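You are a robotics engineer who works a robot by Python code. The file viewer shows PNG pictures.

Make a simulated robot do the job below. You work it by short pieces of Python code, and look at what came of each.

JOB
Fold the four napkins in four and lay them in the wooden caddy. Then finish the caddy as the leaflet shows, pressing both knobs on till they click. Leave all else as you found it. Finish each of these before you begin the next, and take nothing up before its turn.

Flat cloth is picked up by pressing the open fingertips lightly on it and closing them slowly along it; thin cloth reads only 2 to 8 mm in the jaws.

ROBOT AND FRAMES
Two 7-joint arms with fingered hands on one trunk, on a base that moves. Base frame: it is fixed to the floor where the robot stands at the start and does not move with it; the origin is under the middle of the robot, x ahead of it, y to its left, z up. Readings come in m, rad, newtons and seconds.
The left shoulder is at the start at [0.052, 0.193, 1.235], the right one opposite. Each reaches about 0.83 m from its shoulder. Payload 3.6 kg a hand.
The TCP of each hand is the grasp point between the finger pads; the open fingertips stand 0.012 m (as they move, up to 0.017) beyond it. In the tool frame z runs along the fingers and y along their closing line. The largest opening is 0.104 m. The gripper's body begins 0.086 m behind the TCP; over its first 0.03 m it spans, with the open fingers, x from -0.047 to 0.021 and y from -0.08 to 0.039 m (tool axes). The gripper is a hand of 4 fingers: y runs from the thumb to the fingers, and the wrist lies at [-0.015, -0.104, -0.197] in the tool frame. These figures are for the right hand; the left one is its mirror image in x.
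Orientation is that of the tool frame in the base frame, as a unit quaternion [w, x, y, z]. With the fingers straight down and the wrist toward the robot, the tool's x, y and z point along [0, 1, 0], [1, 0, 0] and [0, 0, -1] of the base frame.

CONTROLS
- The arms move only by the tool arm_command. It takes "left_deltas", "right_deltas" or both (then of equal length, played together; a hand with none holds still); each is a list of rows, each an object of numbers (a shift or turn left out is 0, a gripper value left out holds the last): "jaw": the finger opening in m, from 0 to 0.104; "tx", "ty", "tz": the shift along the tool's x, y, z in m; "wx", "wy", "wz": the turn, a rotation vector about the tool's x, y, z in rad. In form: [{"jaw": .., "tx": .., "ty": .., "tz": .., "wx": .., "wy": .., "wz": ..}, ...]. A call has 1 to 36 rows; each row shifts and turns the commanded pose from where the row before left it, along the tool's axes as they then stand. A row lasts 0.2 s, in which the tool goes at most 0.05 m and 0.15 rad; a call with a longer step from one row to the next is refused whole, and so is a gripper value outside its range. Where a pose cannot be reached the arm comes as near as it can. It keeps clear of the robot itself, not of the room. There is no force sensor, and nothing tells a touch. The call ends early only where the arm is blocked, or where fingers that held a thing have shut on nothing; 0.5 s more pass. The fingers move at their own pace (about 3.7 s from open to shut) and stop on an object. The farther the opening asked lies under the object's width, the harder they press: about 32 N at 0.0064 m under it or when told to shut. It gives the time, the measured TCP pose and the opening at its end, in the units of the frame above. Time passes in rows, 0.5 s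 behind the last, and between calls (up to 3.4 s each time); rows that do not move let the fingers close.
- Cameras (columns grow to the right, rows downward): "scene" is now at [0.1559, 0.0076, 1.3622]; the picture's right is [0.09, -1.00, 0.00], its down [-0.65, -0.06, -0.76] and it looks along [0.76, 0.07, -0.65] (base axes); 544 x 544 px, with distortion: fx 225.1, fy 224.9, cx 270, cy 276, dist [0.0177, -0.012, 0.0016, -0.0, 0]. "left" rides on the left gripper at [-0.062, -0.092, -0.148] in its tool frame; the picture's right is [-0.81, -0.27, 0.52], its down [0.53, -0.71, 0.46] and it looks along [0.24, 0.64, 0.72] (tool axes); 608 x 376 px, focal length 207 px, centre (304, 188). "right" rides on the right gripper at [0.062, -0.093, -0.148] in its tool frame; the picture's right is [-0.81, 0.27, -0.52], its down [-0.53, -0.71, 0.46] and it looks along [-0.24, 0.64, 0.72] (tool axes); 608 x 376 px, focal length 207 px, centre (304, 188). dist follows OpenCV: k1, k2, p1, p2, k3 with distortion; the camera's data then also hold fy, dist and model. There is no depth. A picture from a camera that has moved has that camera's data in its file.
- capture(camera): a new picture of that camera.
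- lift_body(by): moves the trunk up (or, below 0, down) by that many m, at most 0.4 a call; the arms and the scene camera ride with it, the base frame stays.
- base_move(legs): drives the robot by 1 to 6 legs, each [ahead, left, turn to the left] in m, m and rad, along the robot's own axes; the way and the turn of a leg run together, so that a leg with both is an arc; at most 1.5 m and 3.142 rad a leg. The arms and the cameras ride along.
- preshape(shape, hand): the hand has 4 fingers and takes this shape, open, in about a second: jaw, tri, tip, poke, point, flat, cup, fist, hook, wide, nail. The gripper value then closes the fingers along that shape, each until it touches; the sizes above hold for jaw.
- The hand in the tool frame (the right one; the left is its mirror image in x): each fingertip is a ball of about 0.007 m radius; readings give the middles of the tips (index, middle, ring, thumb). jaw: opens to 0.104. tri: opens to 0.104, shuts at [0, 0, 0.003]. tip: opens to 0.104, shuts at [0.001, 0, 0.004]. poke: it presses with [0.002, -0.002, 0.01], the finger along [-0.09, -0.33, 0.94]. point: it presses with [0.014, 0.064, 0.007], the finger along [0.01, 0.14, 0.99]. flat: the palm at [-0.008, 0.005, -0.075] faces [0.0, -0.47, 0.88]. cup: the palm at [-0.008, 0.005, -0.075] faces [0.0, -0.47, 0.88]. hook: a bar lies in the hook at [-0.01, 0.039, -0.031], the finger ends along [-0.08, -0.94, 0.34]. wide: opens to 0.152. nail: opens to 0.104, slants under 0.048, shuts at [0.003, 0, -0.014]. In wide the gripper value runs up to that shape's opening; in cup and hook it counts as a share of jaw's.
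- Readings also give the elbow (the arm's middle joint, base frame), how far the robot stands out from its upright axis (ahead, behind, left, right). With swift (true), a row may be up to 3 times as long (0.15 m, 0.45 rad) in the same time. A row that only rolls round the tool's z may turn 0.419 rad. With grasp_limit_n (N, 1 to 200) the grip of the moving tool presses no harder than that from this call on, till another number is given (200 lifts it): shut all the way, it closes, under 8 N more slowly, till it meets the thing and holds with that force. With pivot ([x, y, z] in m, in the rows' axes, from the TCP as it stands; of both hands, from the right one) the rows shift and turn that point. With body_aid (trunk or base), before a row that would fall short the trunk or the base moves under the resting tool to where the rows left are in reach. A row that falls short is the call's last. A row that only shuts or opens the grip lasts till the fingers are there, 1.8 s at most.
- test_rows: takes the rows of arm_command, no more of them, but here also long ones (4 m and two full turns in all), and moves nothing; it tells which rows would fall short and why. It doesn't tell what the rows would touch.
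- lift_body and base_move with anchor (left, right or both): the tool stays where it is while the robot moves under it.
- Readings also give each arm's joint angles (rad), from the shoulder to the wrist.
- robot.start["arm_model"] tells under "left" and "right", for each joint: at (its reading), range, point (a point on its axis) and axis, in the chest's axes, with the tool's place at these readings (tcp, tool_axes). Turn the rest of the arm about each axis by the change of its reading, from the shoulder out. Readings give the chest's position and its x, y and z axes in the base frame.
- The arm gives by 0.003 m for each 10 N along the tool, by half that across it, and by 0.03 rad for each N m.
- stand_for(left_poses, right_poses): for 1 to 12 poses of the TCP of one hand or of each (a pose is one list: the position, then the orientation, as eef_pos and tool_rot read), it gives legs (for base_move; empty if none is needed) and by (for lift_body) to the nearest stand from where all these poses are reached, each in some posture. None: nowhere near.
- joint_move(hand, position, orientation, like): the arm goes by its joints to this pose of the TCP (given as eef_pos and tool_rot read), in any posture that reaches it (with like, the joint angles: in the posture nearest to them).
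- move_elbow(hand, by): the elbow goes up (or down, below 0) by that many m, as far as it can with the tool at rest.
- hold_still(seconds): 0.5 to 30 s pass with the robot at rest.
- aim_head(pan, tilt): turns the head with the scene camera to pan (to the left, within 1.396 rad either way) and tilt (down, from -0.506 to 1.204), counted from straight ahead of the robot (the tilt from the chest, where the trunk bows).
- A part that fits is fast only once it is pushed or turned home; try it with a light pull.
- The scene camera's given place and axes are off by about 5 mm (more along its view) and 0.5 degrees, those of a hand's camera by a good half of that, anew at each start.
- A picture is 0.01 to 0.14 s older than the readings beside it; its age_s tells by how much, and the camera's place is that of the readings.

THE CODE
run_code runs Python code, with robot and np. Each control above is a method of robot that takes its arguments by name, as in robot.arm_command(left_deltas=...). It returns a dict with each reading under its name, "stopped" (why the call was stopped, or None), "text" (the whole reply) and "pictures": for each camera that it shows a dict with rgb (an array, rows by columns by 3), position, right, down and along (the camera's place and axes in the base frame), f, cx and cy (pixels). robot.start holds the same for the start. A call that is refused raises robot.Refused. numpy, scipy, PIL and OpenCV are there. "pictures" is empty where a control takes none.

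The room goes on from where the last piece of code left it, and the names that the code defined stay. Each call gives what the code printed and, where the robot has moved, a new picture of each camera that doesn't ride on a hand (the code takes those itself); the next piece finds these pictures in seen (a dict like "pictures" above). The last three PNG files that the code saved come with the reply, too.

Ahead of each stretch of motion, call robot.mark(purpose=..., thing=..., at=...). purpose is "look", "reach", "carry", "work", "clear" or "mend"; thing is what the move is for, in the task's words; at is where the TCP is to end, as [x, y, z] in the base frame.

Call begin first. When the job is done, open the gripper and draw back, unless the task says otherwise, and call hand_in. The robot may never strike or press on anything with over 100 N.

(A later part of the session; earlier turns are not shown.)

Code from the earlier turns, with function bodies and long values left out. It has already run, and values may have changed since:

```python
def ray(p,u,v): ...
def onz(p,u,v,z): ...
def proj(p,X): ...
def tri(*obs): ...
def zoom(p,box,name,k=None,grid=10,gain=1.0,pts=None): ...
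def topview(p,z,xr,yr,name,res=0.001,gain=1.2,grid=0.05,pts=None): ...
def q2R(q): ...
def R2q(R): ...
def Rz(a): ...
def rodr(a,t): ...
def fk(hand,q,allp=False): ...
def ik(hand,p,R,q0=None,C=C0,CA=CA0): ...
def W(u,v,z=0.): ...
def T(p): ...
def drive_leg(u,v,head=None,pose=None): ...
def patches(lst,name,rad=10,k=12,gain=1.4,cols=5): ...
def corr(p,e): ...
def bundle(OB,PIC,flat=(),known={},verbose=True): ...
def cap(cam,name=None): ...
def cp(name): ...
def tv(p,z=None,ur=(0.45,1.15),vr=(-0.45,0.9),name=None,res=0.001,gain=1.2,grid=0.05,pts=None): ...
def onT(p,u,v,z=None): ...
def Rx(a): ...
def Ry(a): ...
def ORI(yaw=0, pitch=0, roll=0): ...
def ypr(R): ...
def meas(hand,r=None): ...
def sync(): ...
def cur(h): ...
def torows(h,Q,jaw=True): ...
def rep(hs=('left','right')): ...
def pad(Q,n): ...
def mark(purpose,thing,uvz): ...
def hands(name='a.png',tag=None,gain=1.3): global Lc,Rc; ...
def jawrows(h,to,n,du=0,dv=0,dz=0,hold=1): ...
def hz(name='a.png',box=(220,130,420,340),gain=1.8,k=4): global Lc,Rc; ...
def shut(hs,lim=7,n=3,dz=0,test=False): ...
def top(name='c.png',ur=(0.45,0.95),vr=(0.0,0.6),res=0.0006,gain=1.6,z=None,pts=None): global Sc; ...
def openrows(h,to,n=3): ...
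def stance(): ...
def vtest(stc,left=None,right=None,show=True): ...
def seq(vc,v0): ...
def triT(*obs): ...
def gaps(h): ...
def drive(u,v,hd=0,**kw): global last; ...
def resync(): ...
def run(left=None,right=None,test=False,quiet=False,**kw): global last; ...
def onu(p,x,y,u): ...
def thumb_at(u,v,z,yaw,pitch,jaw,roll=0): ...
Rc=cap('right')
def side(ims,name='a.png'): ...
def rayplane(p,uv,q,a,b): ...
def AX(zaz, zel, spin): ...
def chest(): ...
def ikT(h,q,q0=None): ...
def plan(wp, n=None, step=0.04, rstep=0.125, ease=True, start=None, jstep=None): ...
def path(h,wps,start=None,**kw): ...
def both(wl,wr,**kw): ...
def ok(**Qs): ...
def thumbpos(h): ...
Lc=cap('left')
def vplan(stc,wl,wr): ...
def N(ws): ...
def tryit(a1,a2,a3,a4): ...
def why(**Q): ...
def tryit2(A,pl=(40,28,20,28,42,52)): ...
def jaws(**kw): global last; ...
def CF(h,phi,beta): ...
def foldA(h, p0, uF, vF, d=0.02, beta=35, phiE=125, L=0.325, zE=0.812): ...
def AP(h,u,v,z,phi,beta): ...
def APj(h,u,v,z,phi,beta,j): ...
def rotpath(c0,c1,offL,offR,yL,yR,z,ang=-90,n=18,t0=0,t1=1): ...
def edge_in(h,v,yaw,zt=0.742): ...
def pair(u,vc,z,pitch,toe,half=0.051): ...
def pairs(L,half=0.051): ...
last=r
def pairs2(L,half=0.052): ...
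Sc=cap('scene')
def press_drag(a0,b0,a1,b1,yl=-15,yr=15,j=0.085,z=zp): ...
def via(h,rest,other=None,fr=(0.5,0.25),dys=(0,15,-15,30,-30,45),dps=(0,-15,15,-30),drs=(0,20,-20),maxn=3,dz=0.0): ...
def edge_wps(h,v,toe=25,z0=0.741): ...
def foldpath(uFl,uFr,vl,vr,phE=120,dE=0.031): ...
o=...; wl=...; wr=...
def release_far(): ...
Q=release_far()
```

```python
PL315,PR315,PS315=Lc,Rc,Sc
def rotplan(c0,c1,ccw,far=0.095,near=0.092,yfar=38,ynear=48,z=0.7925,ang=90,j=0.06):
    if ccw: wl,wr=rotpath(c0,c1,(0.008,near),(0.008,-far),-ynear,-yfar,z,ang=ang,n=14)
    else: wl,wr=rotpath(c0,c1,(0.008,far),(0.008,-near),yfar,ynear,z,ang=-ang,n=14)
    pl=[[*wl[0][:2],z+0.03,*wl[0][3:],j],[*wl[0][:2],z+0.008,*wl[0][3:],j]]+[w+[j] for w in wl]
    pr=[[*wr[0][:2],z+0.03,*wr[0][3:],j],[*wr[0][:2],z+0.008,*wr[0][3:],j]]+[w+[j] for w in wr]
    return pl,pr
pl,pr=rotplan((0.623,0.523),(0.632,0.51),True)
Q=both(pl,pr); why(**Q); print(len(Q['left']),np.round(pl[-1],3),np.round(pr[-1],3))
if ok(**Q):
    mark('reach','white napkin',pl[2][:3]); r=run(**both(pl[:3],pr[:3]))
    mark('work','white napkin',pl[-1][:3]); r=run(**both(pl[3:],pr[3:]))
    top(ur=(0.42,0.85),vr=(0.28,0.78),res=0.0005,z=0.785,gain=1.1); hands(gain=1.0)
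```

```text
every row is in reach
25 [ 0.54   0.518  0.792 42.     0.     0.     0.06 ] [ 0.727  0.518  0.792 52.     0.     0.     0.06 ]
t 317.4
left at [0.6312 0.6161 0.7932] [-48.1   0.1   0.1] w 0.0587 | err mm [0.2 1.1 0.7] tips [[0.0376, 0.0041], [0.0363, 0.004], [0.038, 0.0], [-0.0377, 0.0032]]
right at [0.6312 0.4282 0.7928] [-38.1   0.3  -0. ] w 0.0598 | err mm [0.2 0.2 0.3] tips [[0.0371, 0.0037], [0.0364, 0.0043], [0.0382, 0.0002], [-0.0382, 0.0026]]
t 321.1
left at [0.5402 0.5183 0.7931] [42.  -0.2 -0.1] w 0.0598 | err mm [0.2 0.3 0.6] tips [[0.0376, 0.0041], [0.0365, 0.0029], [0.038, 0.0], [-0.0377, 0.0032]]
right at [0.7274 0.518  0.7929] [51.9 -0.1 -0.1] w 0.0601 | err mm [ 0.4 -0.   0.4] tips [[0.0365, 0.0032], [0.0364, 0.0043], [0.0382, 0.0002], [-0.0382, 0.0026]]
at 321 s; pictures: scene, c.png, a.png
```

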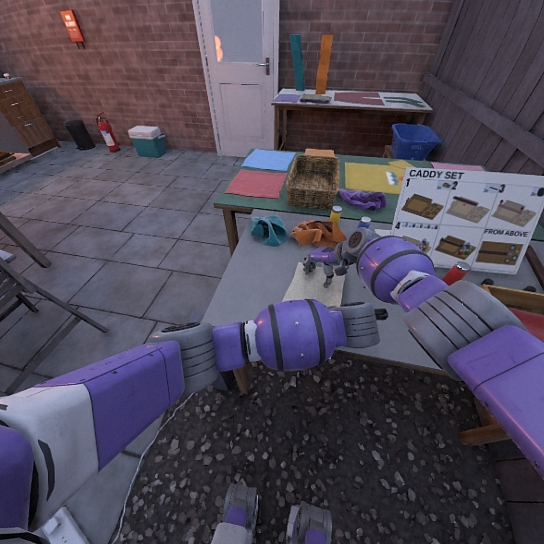

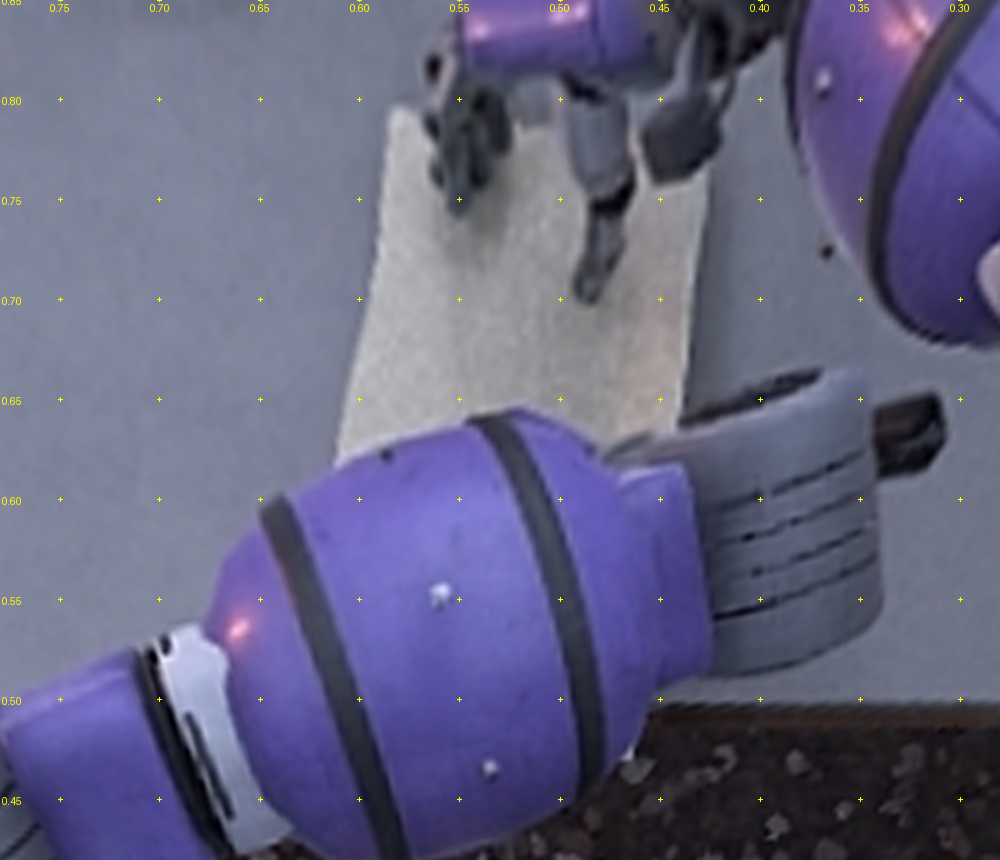

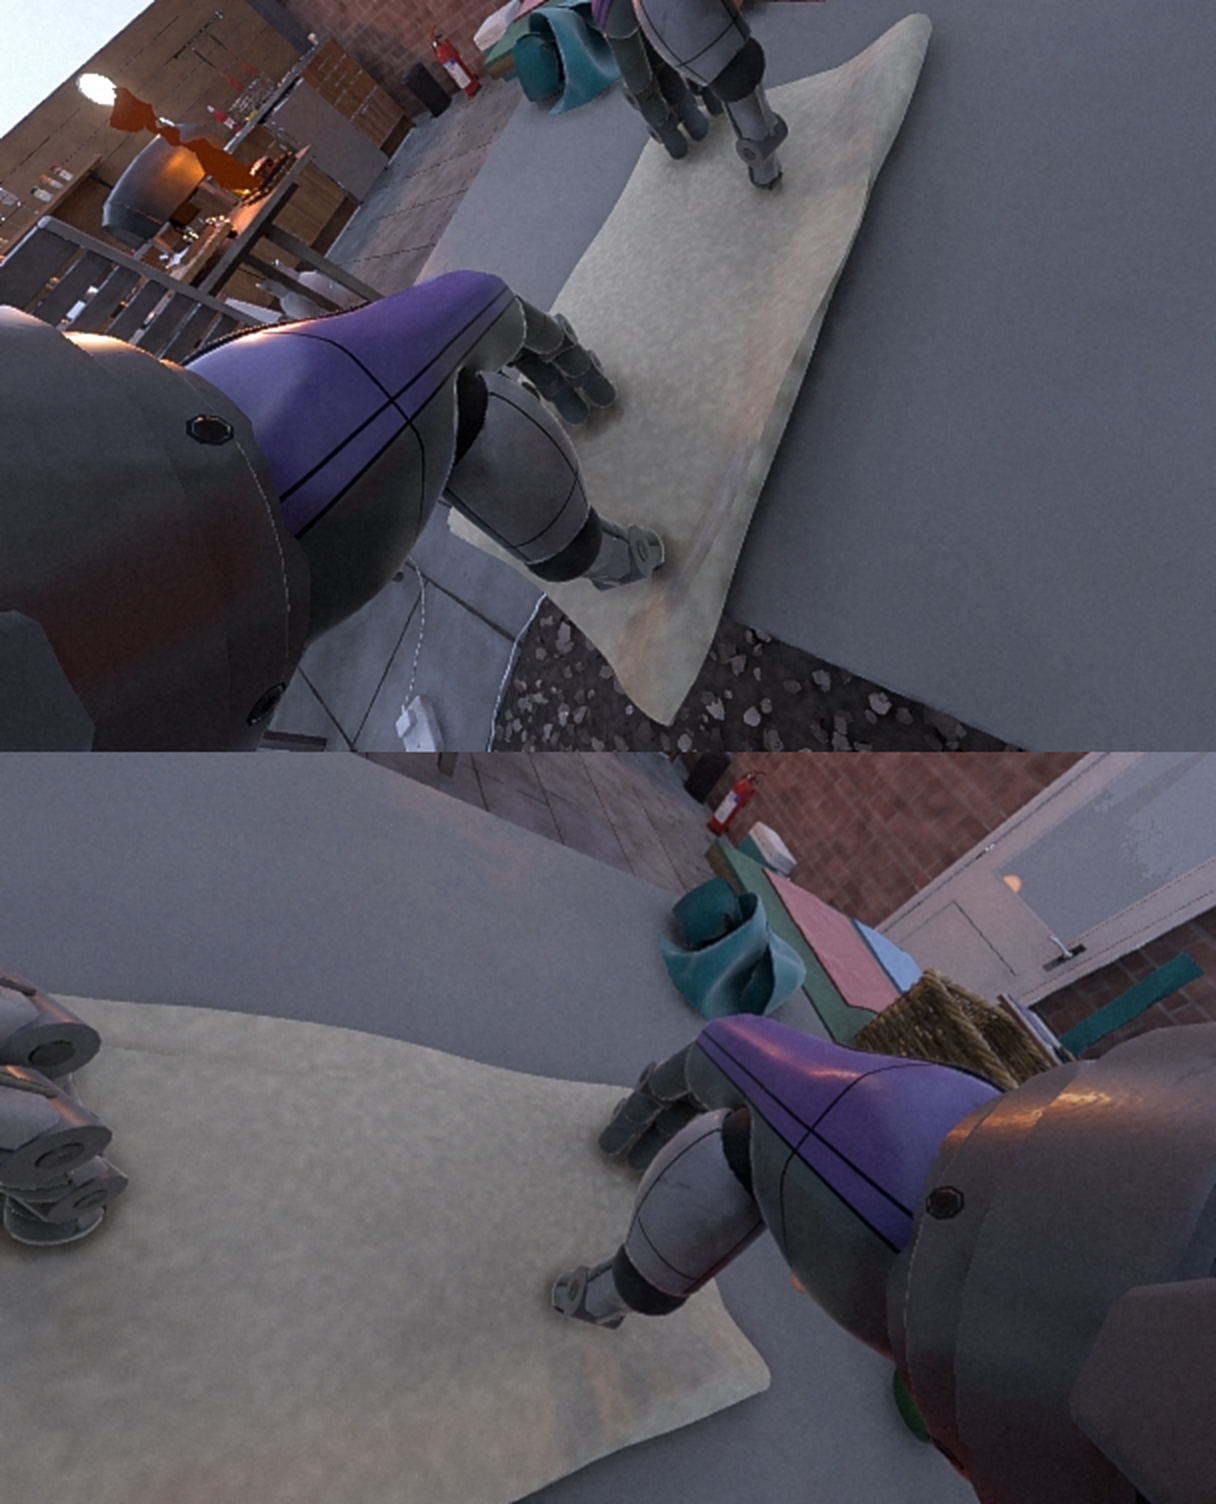

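```python
wl=[[0.537,0.52,0.83,38,3,0,0.06],[0.50,0.59,0.87,0,28,0,0.06],[0.445,0.63,0.84,-28,52,0,0.06],thumb_at(0.435,0.61,0.745,-28,62,0.06)]
wr=[[0.722,0.51,0.83,50,3,0,0.06],[0.62,0.43,0.88,45,25,0,0.06],[0.46,0.43,0.85,28,50,0,0.06],thumb_at(0.435,0.465,0.745,28,62,0.06)]
Q=both(wl,wr); why(**Q)
if ok(**Q):
    mark('reach','white napkin',(0.49,0.59,0.79))
    r=run(**Q)
    top(ur=(0.42,0.85),vr=(0.35,0.72),res=0.0004,z=0.785,gain=1.1); hands(gain=1.3)
```

```text
every row is in reach
t 325.3
left at [0.4478 0.6034 0.7803] [-27.6  61.9  -0.5] w 0.0594 | err mm [-0.3  0.3  1. ] tips [[0.0376, 0.0041], [0.0365, 0.0029], [0.038, 0.0], [-0.0377, 0.0032]]
right at [0.4486 0.4726 0.7795] [28.3 61.8 -0.4] w 0.0605 | err mm [0.5 0.7 0.2] tips [[0.0365, 0.0032], [0.038, 0.0045], [0.0382, 0.0002], [-0.0382, 0.0026]]
at 325 s; pictures: scene, c.png, a.png
```

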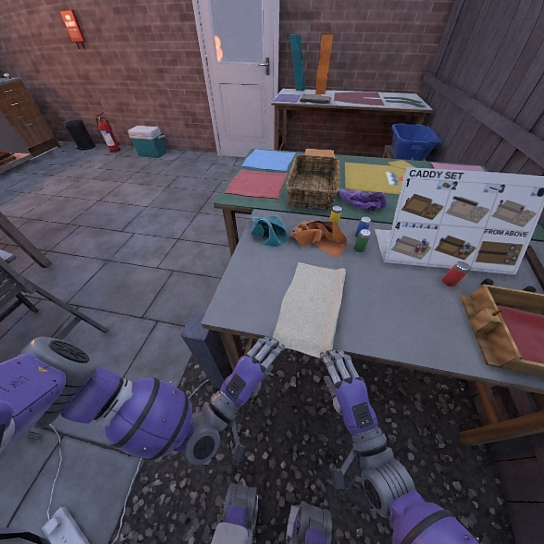

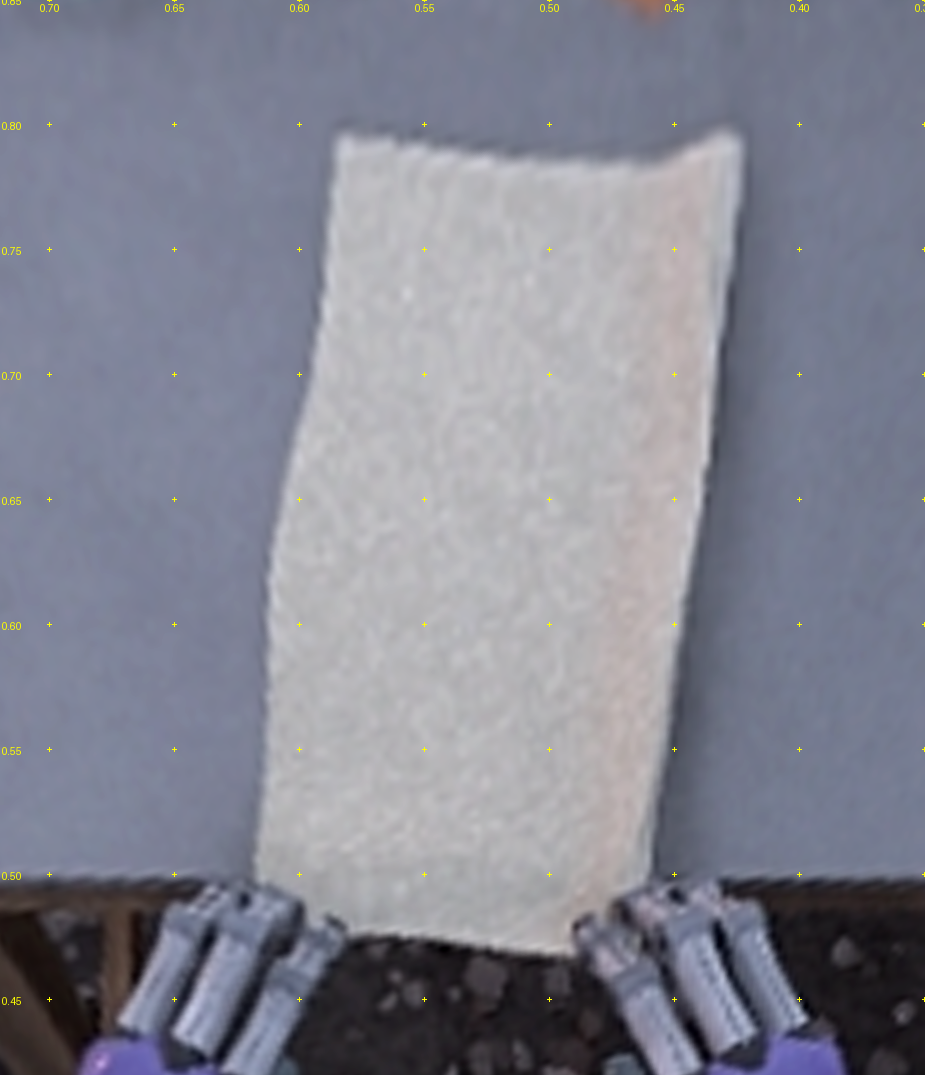

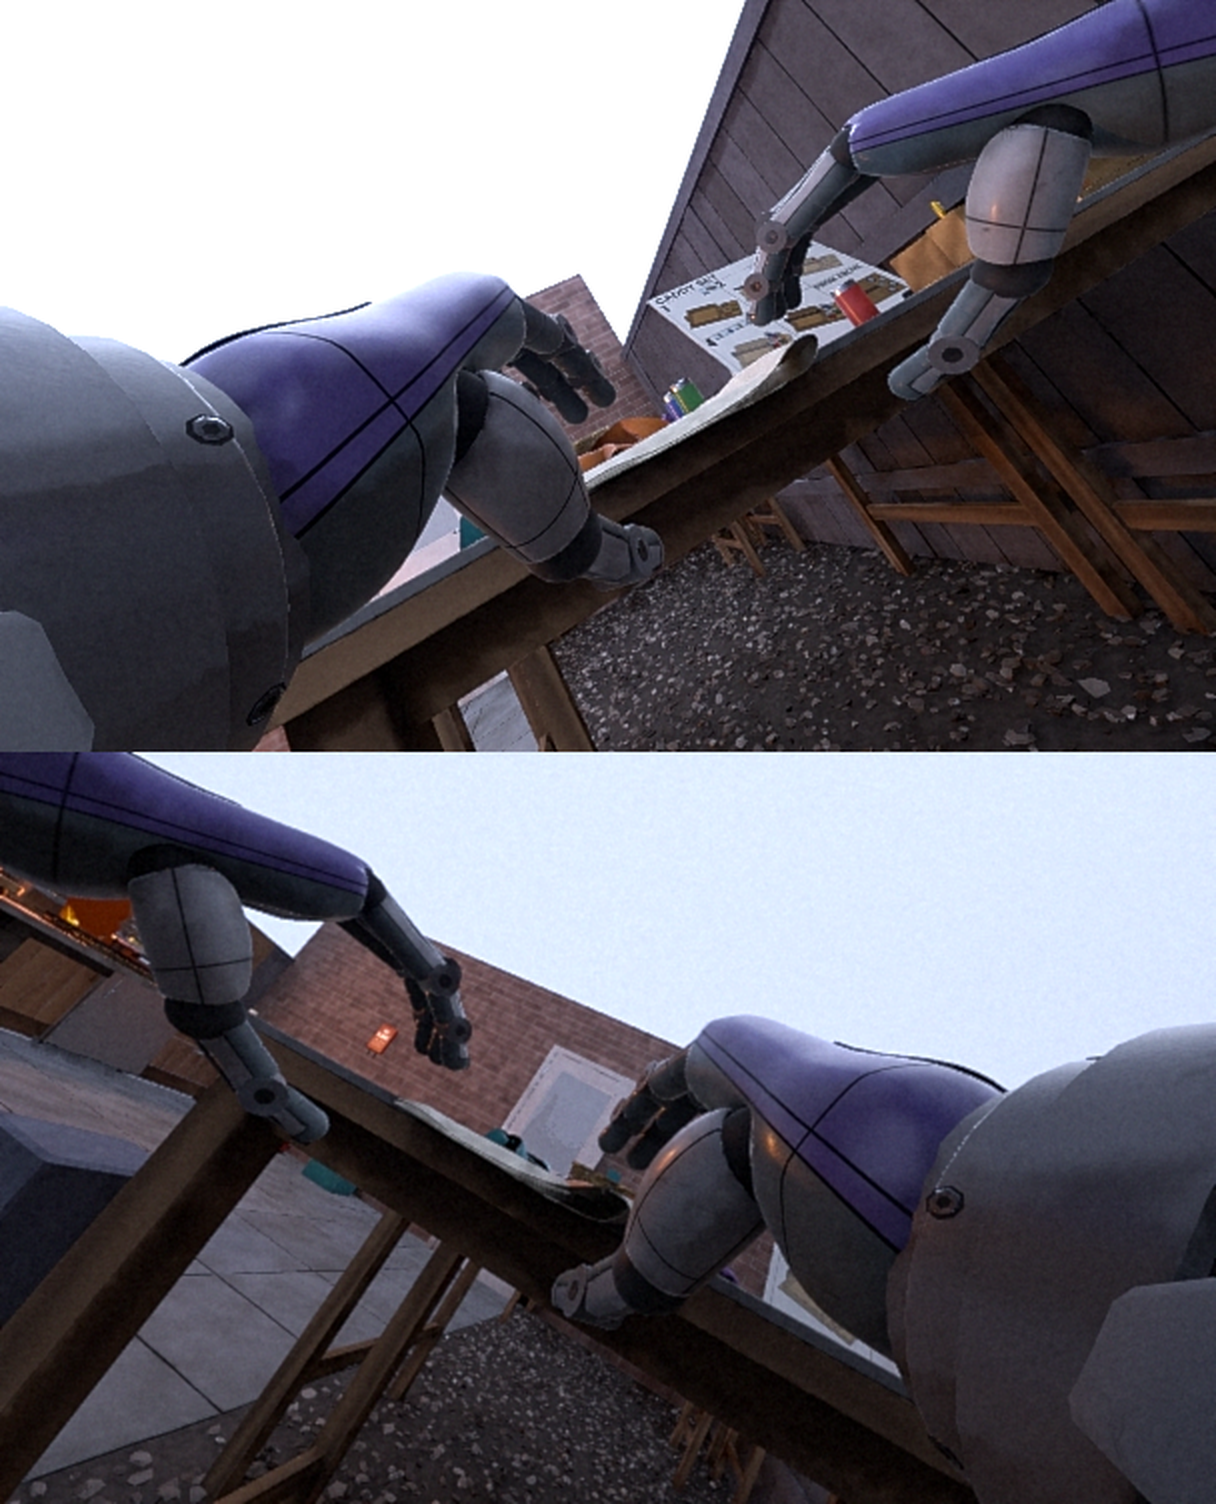

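```python
zoom(Rc,(180,155,330,250),'a.png',k=8,gain=2.4)
zoom(Lc,(280,155,430,255),'b.png',k=8,gain=1.6)
zoom(Sc,(262,300,345,365),'c.png',k=12,gain=1.1)
```

```text
at 325 s; pictures: a.png, b.png, c.png
```

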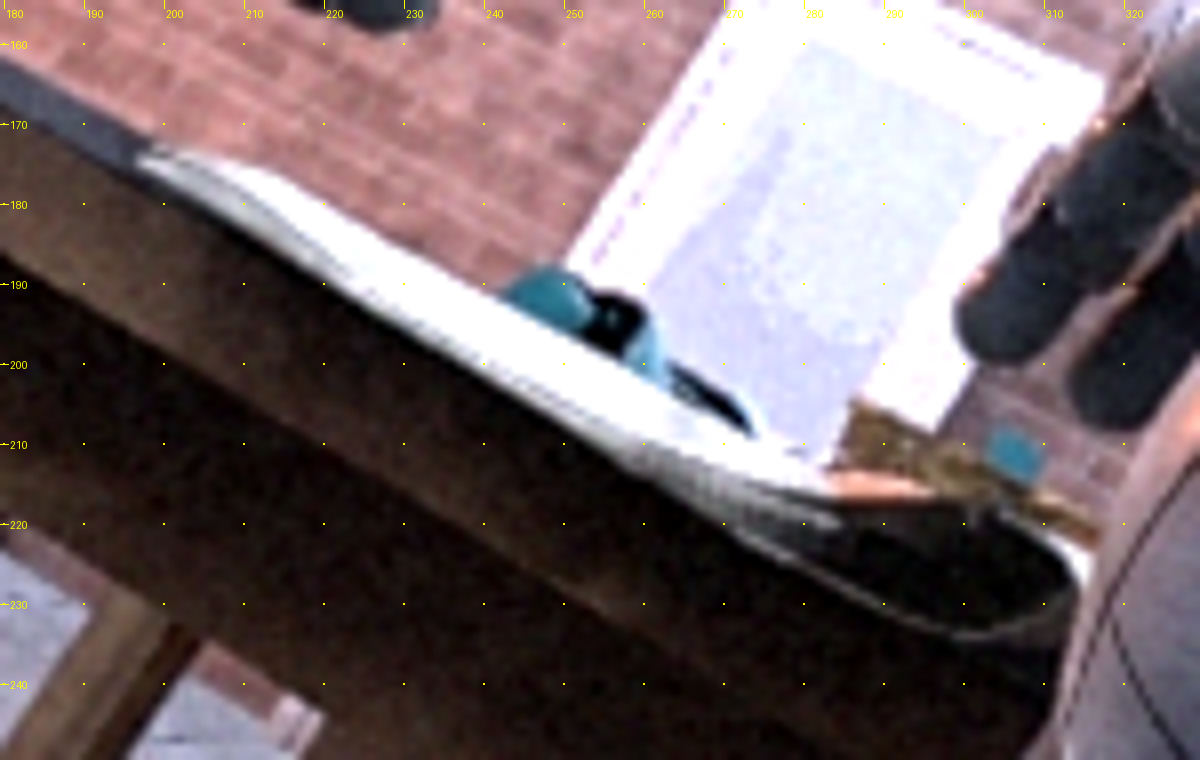

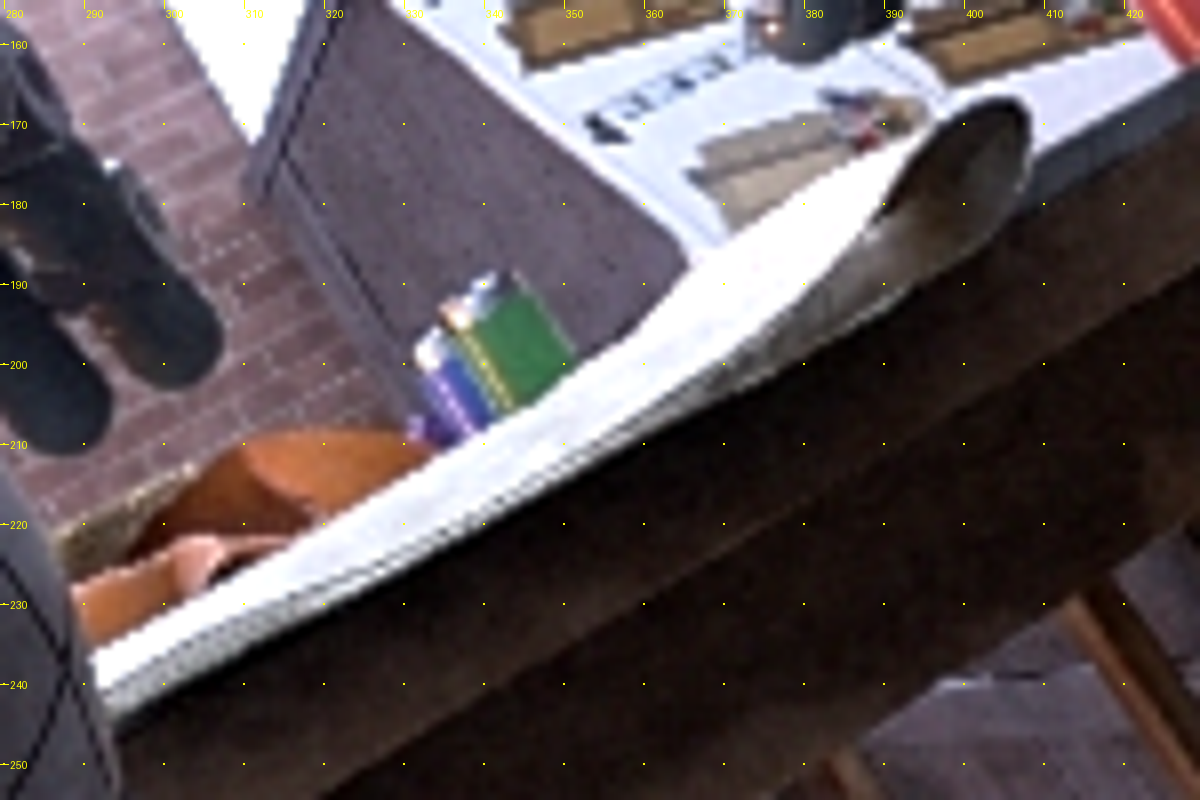

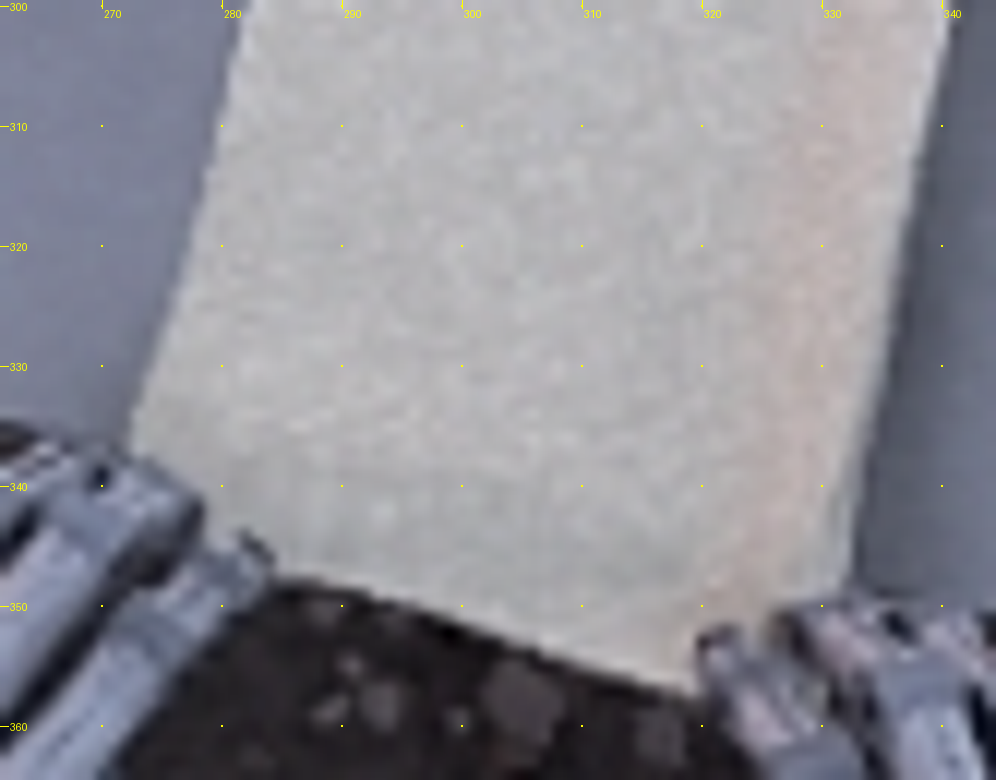

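```python
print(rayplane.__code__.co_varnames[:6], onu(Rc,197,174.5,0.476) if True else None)
yl,yr=-33,23
wl=[thumb_at(0.486,0.600,0.750,yl,62,0.052),thumb_at(0.489,0.599,0.764,yl,61,0.042),thumb_at(0.488,0.599,0.776,yl,60,0.03)]
wr=[thumb_at(0.477,0.483,0.750,yr,62,0.052),thumb_at(0.479,0.484,0.764,yr,61,0.043),thumb_at(0.479,0.484,0.775,yr,60,0.034)]
Q=both(wl,wr,step=0.025); print(np.round(wl[-1],3),np.round(wr[-1],3))
r=run(**Q)
r=shut(['left','right'],7,3)
print(gaps('left'),gaps('right'))
hands(gain=1.5)
```

```text
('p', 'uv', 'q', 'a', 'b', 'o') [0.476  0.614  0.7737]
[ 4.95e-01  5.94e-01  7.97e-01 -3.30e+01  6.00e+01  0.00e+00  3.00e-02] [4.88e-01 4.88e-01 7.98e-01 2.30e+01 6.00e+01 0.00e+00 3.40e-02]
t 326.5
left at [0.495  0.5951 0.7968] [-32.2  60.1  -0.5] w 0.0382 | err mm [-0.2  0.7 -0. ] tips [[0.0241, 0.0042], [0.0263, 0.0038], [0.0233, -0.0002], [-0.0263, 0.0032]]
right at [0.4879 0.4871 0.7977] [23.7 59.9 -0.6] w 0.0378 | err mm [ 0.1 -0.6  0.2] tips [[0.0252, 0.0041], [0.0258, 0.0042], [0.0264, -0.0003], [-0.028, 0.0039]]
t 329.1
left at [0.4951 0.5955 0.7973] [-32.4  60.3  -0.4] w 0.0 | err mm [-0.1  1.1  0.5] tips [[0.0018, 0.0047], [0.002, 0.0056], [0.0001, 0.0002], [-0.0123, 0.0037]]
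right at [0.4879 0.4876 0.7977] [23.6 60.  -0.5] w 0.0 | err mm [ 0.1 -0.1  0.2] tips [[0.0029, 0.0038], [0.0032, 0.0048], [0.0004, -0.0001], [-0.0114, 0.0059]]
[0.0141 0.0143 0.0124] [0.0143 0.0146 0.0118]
at 329 s; pictures: scene, a.png
```

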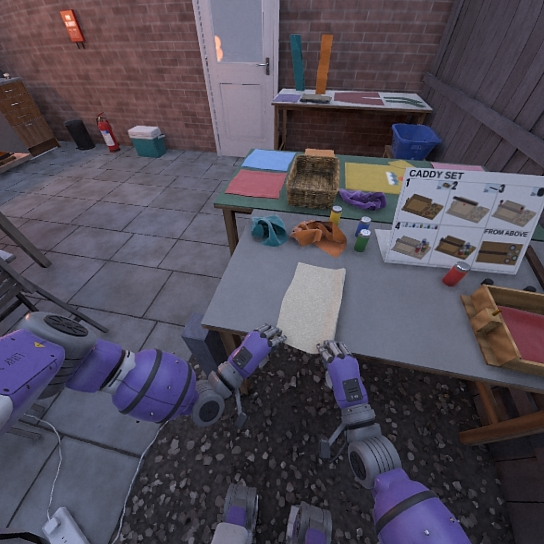

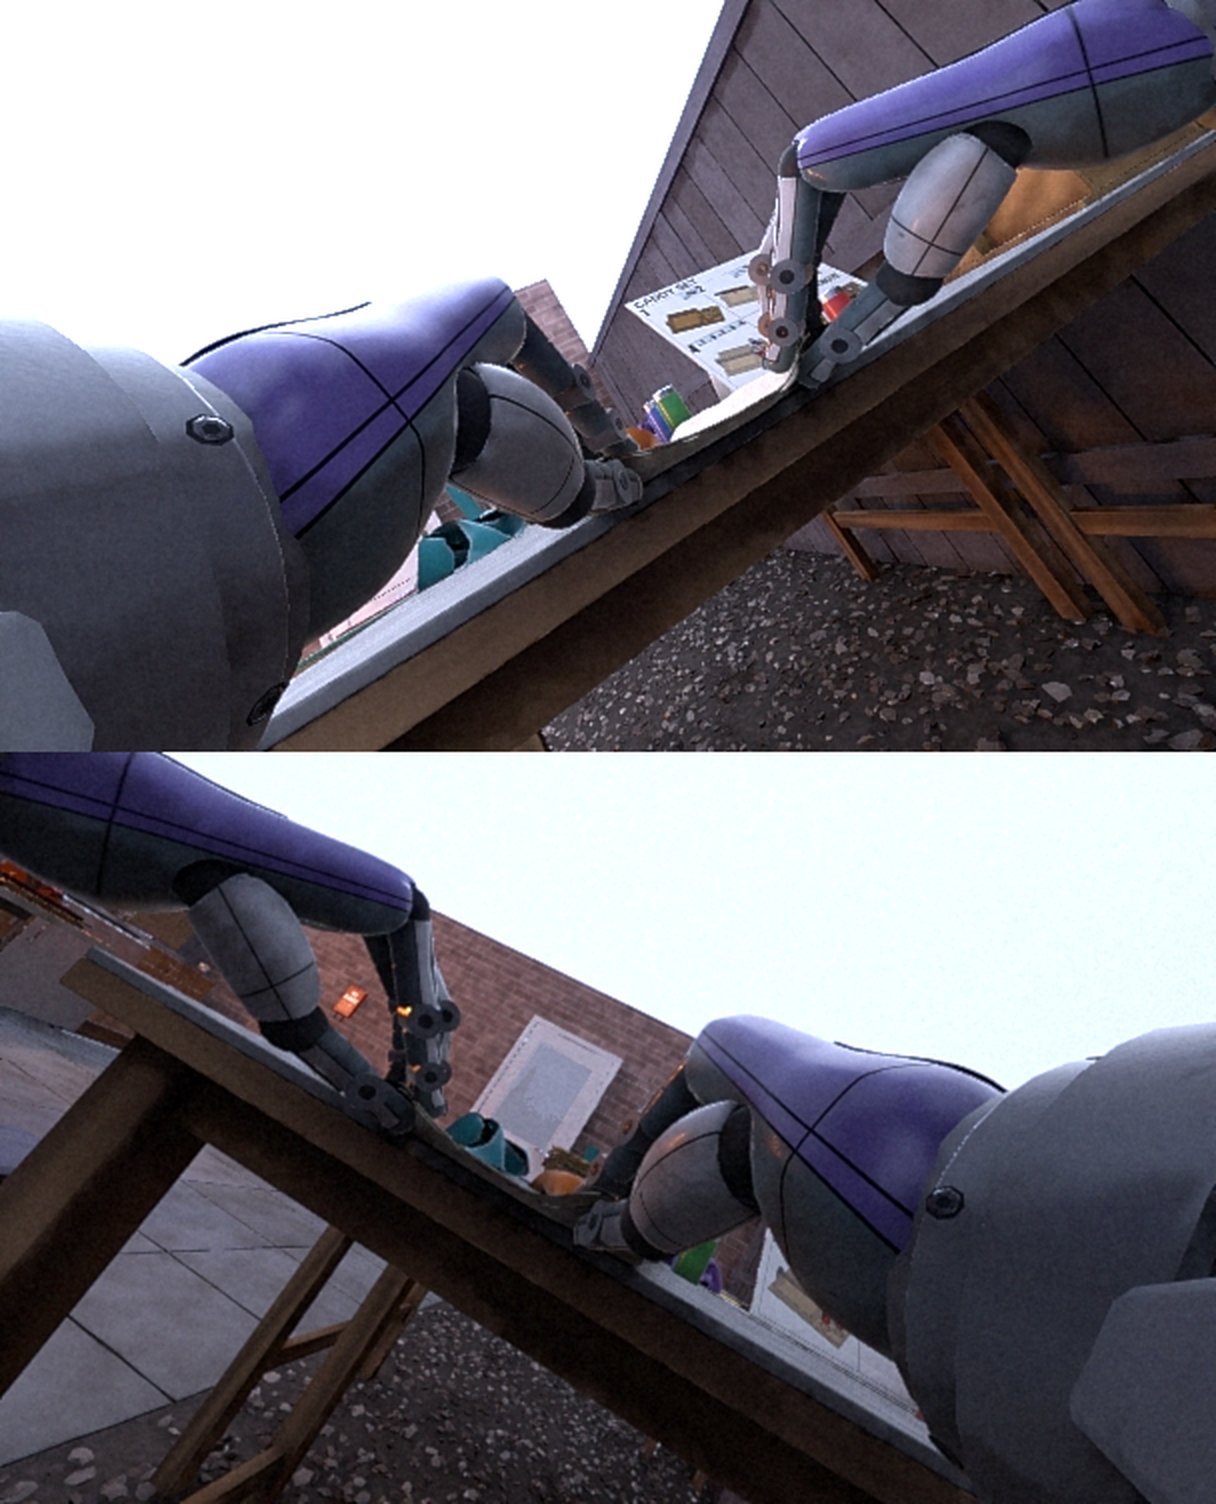

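```python
HALF=0.0545
for uu,tr in [(0.545,16),(0.555,16),(0.565,16),(0.56,24)]:
    wl,wr=pairs2([(0.488,0.541,0.815,56,31,24),(0.50,0.54,0.87,45,30,22),(uu-0.02,0.535,0.96,32,30,tr+2),(uu,0.53,1.095,25,30,tr)],half=HALF)
    Q=both(wl,wr,step=0.04); o=ok(**Q); print(uu,tr,o)
    if o: break
mark('carry','white napkin',(0.59,0.005,0.845))
r=run(**Q)
print(gaps('left'),gaps('right'),T(np.array(last['right_elbow'])),last['stands out'])
Sc=cap('scene'); zoom(Sc,(200,150,420,400),'c.png',k=4,gain=1.1); hands(gain=1.1)
```

```text
0.545 16 True
t 331.5
left at [0.5445 0.5849 1.095 ] [-30.3  25.2   0.1] w 0.0 | err mm [-0.5  0.4  0. ] tips [[0.0025, 0.0035], [0.0001, 0.0047], [0.0001, 0.0002], [-0.0099, 0.0046]]
right at [0.5448 0.4759 1.0944] [16.  25.1 -0.1] w 0.0 | err mm [-0.2  0.4 -0.6] tips [[0.0029, 0.0038], [0.0032, 0.0048], [0.0004, -0.0001], [-0.0114, 0.0059]]
[0.0124 0.01   0.01  ] [0.0143 0.0146 0.0118] [0.30485651 0.28941408 0.977     ] [0.5, 0.26, 0.5, 0.31]
at 333 s; pictures: scene, c.png, a.png
```

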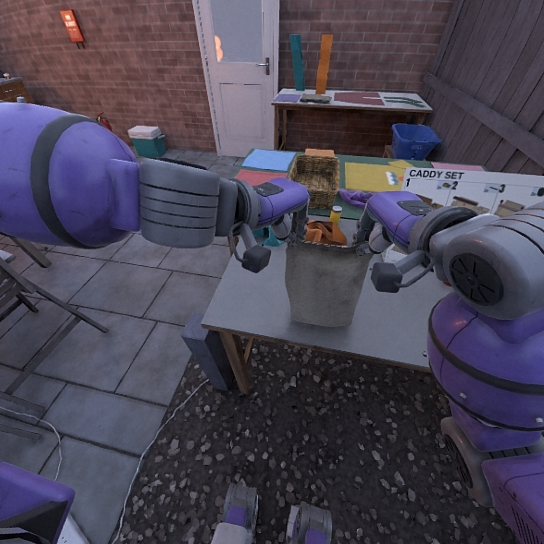

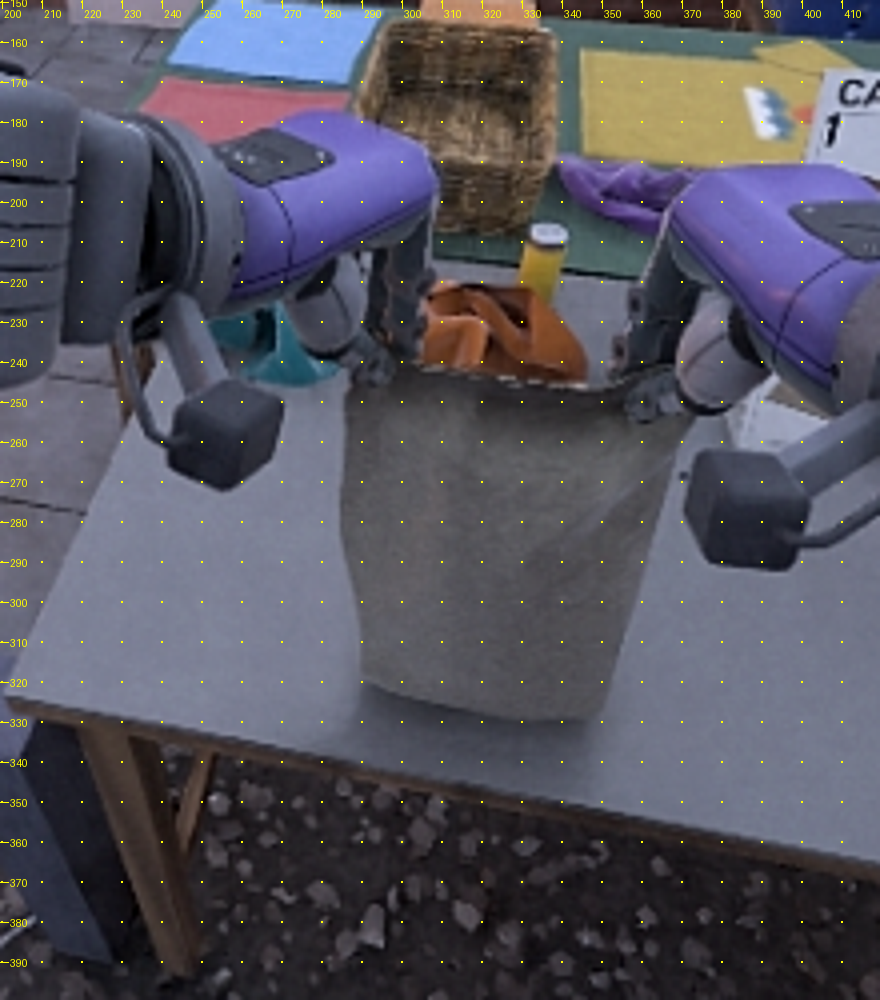

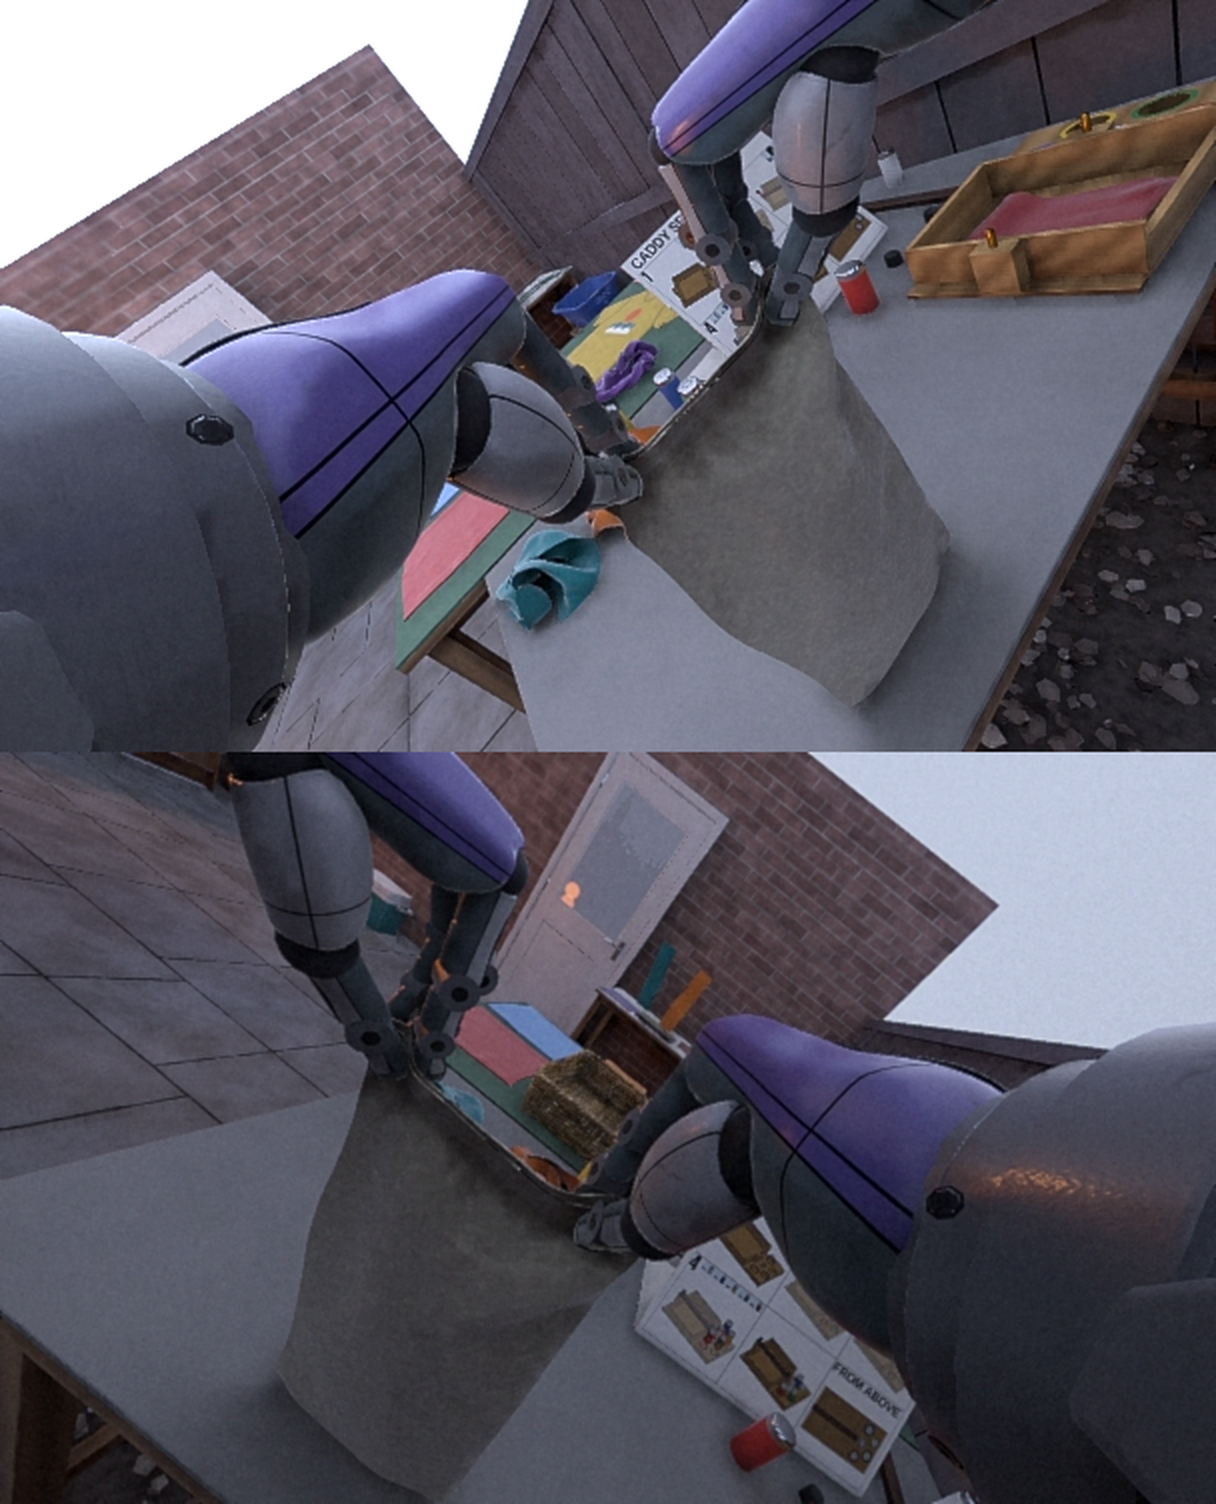

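```python
r=drive(0.015,0.15,0)
print(cur('left'),cur('right'))
VC=-0.048
wl,wr=pairs2([(0.485,0.05,1.09,25,30,14)],half=HALF)
wl2,wr2=pairs2([(0.485,VC,1.075,26,30,12),(0.58,VC,1.02,28,30,12),(0.68,VC,0.97,32,30,12),(0.735,VC,0.96,34,30,14)],half=HALF)
why(**both(wl+wl2,wr+wr2))
r=run(**both(wl,wr,step=0.04)); print(T(np.array(last['right_elbow'])),last['stands out'])
```

```text
stopped None stance [ 0.015  0.157 -0.057] t 337.4
[  0.48175489   0.20707661   1.0949     -30.13108786  25.32922749
   0.08950705   0.        ] [ 0.48246684  0.09817471  1.0946     16.08740452 25.20725    -0.06006051
  0.        ]
every row is in reach
t 339.2
left at [0.4851 0.104  1.0899] [-30.  25.   0.] w 0.0 | err mm [ 0.1 -0.5 -0.1] tips [[0.0025, 0.0035], [0.0001, 0.0047], [0.0001, 0.0002], [-0.0099, 0.0046]]
right at [ 0.4847 -0.0044  1.0904] [13.8 25.1  0.1] w 0.0 | err mm [-0.3  0.1  0.4] tips [[0.0029, 0.0038], [0.0032, 0.0048], [0.0004, -0.0001], [-0.0114, 0.0059]]
[ 0.20001492 -0.15366858  0.974     ] [0.51, 0.26, 0.4, 0.38]
at 339 s; pictures: scene
```

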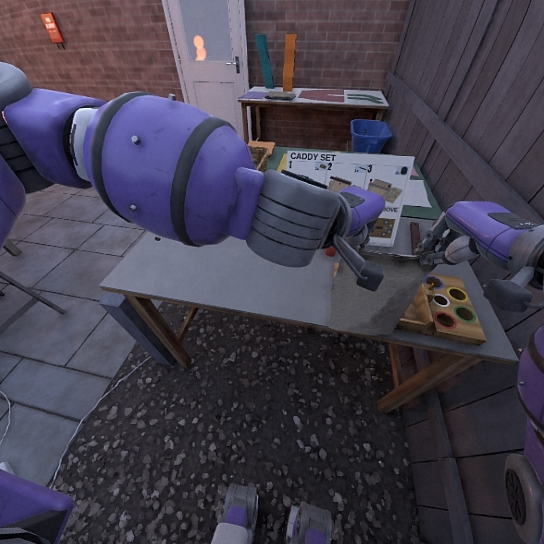

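```python
r=run(**both(wl2[:2],wr2[:2],step=0.035)); print(T(np.array(last['right_elbow'])),last['stands out'])
Sc=cap('scene'); zoom(Sc,(300,200,520,400),'c.png',k=4,gain=1.3); hands(gain=1.3)
```

```text
t 341.9
left at [0.5801 0.0061 1.0196] [-29.9  27.9   0. ] w 0.0 | err mm [ 0.1 -0.4 -0.4] tips [[0.0025, 0.0035], [0.0001, 0.0047], [0.0001, 0.0002], [-0.0099, 0.0046]]
right at [ 0.5797 -0.1025  1.0201] [11.8 27.7  0.1] w 0.0 | err mm [-0.3  0.   0.1] tips [[0.0029, 0.0038], [0.0032, 0.0048], [0.0004, -0.0001], [-0.0114, 0.0059]]
[ 0.17571914 -0.16314038  0.9669    ] [0.6, 0.26, 0.29, 0.39]
at 342 s; pictures: scene, c.png, a.png
```

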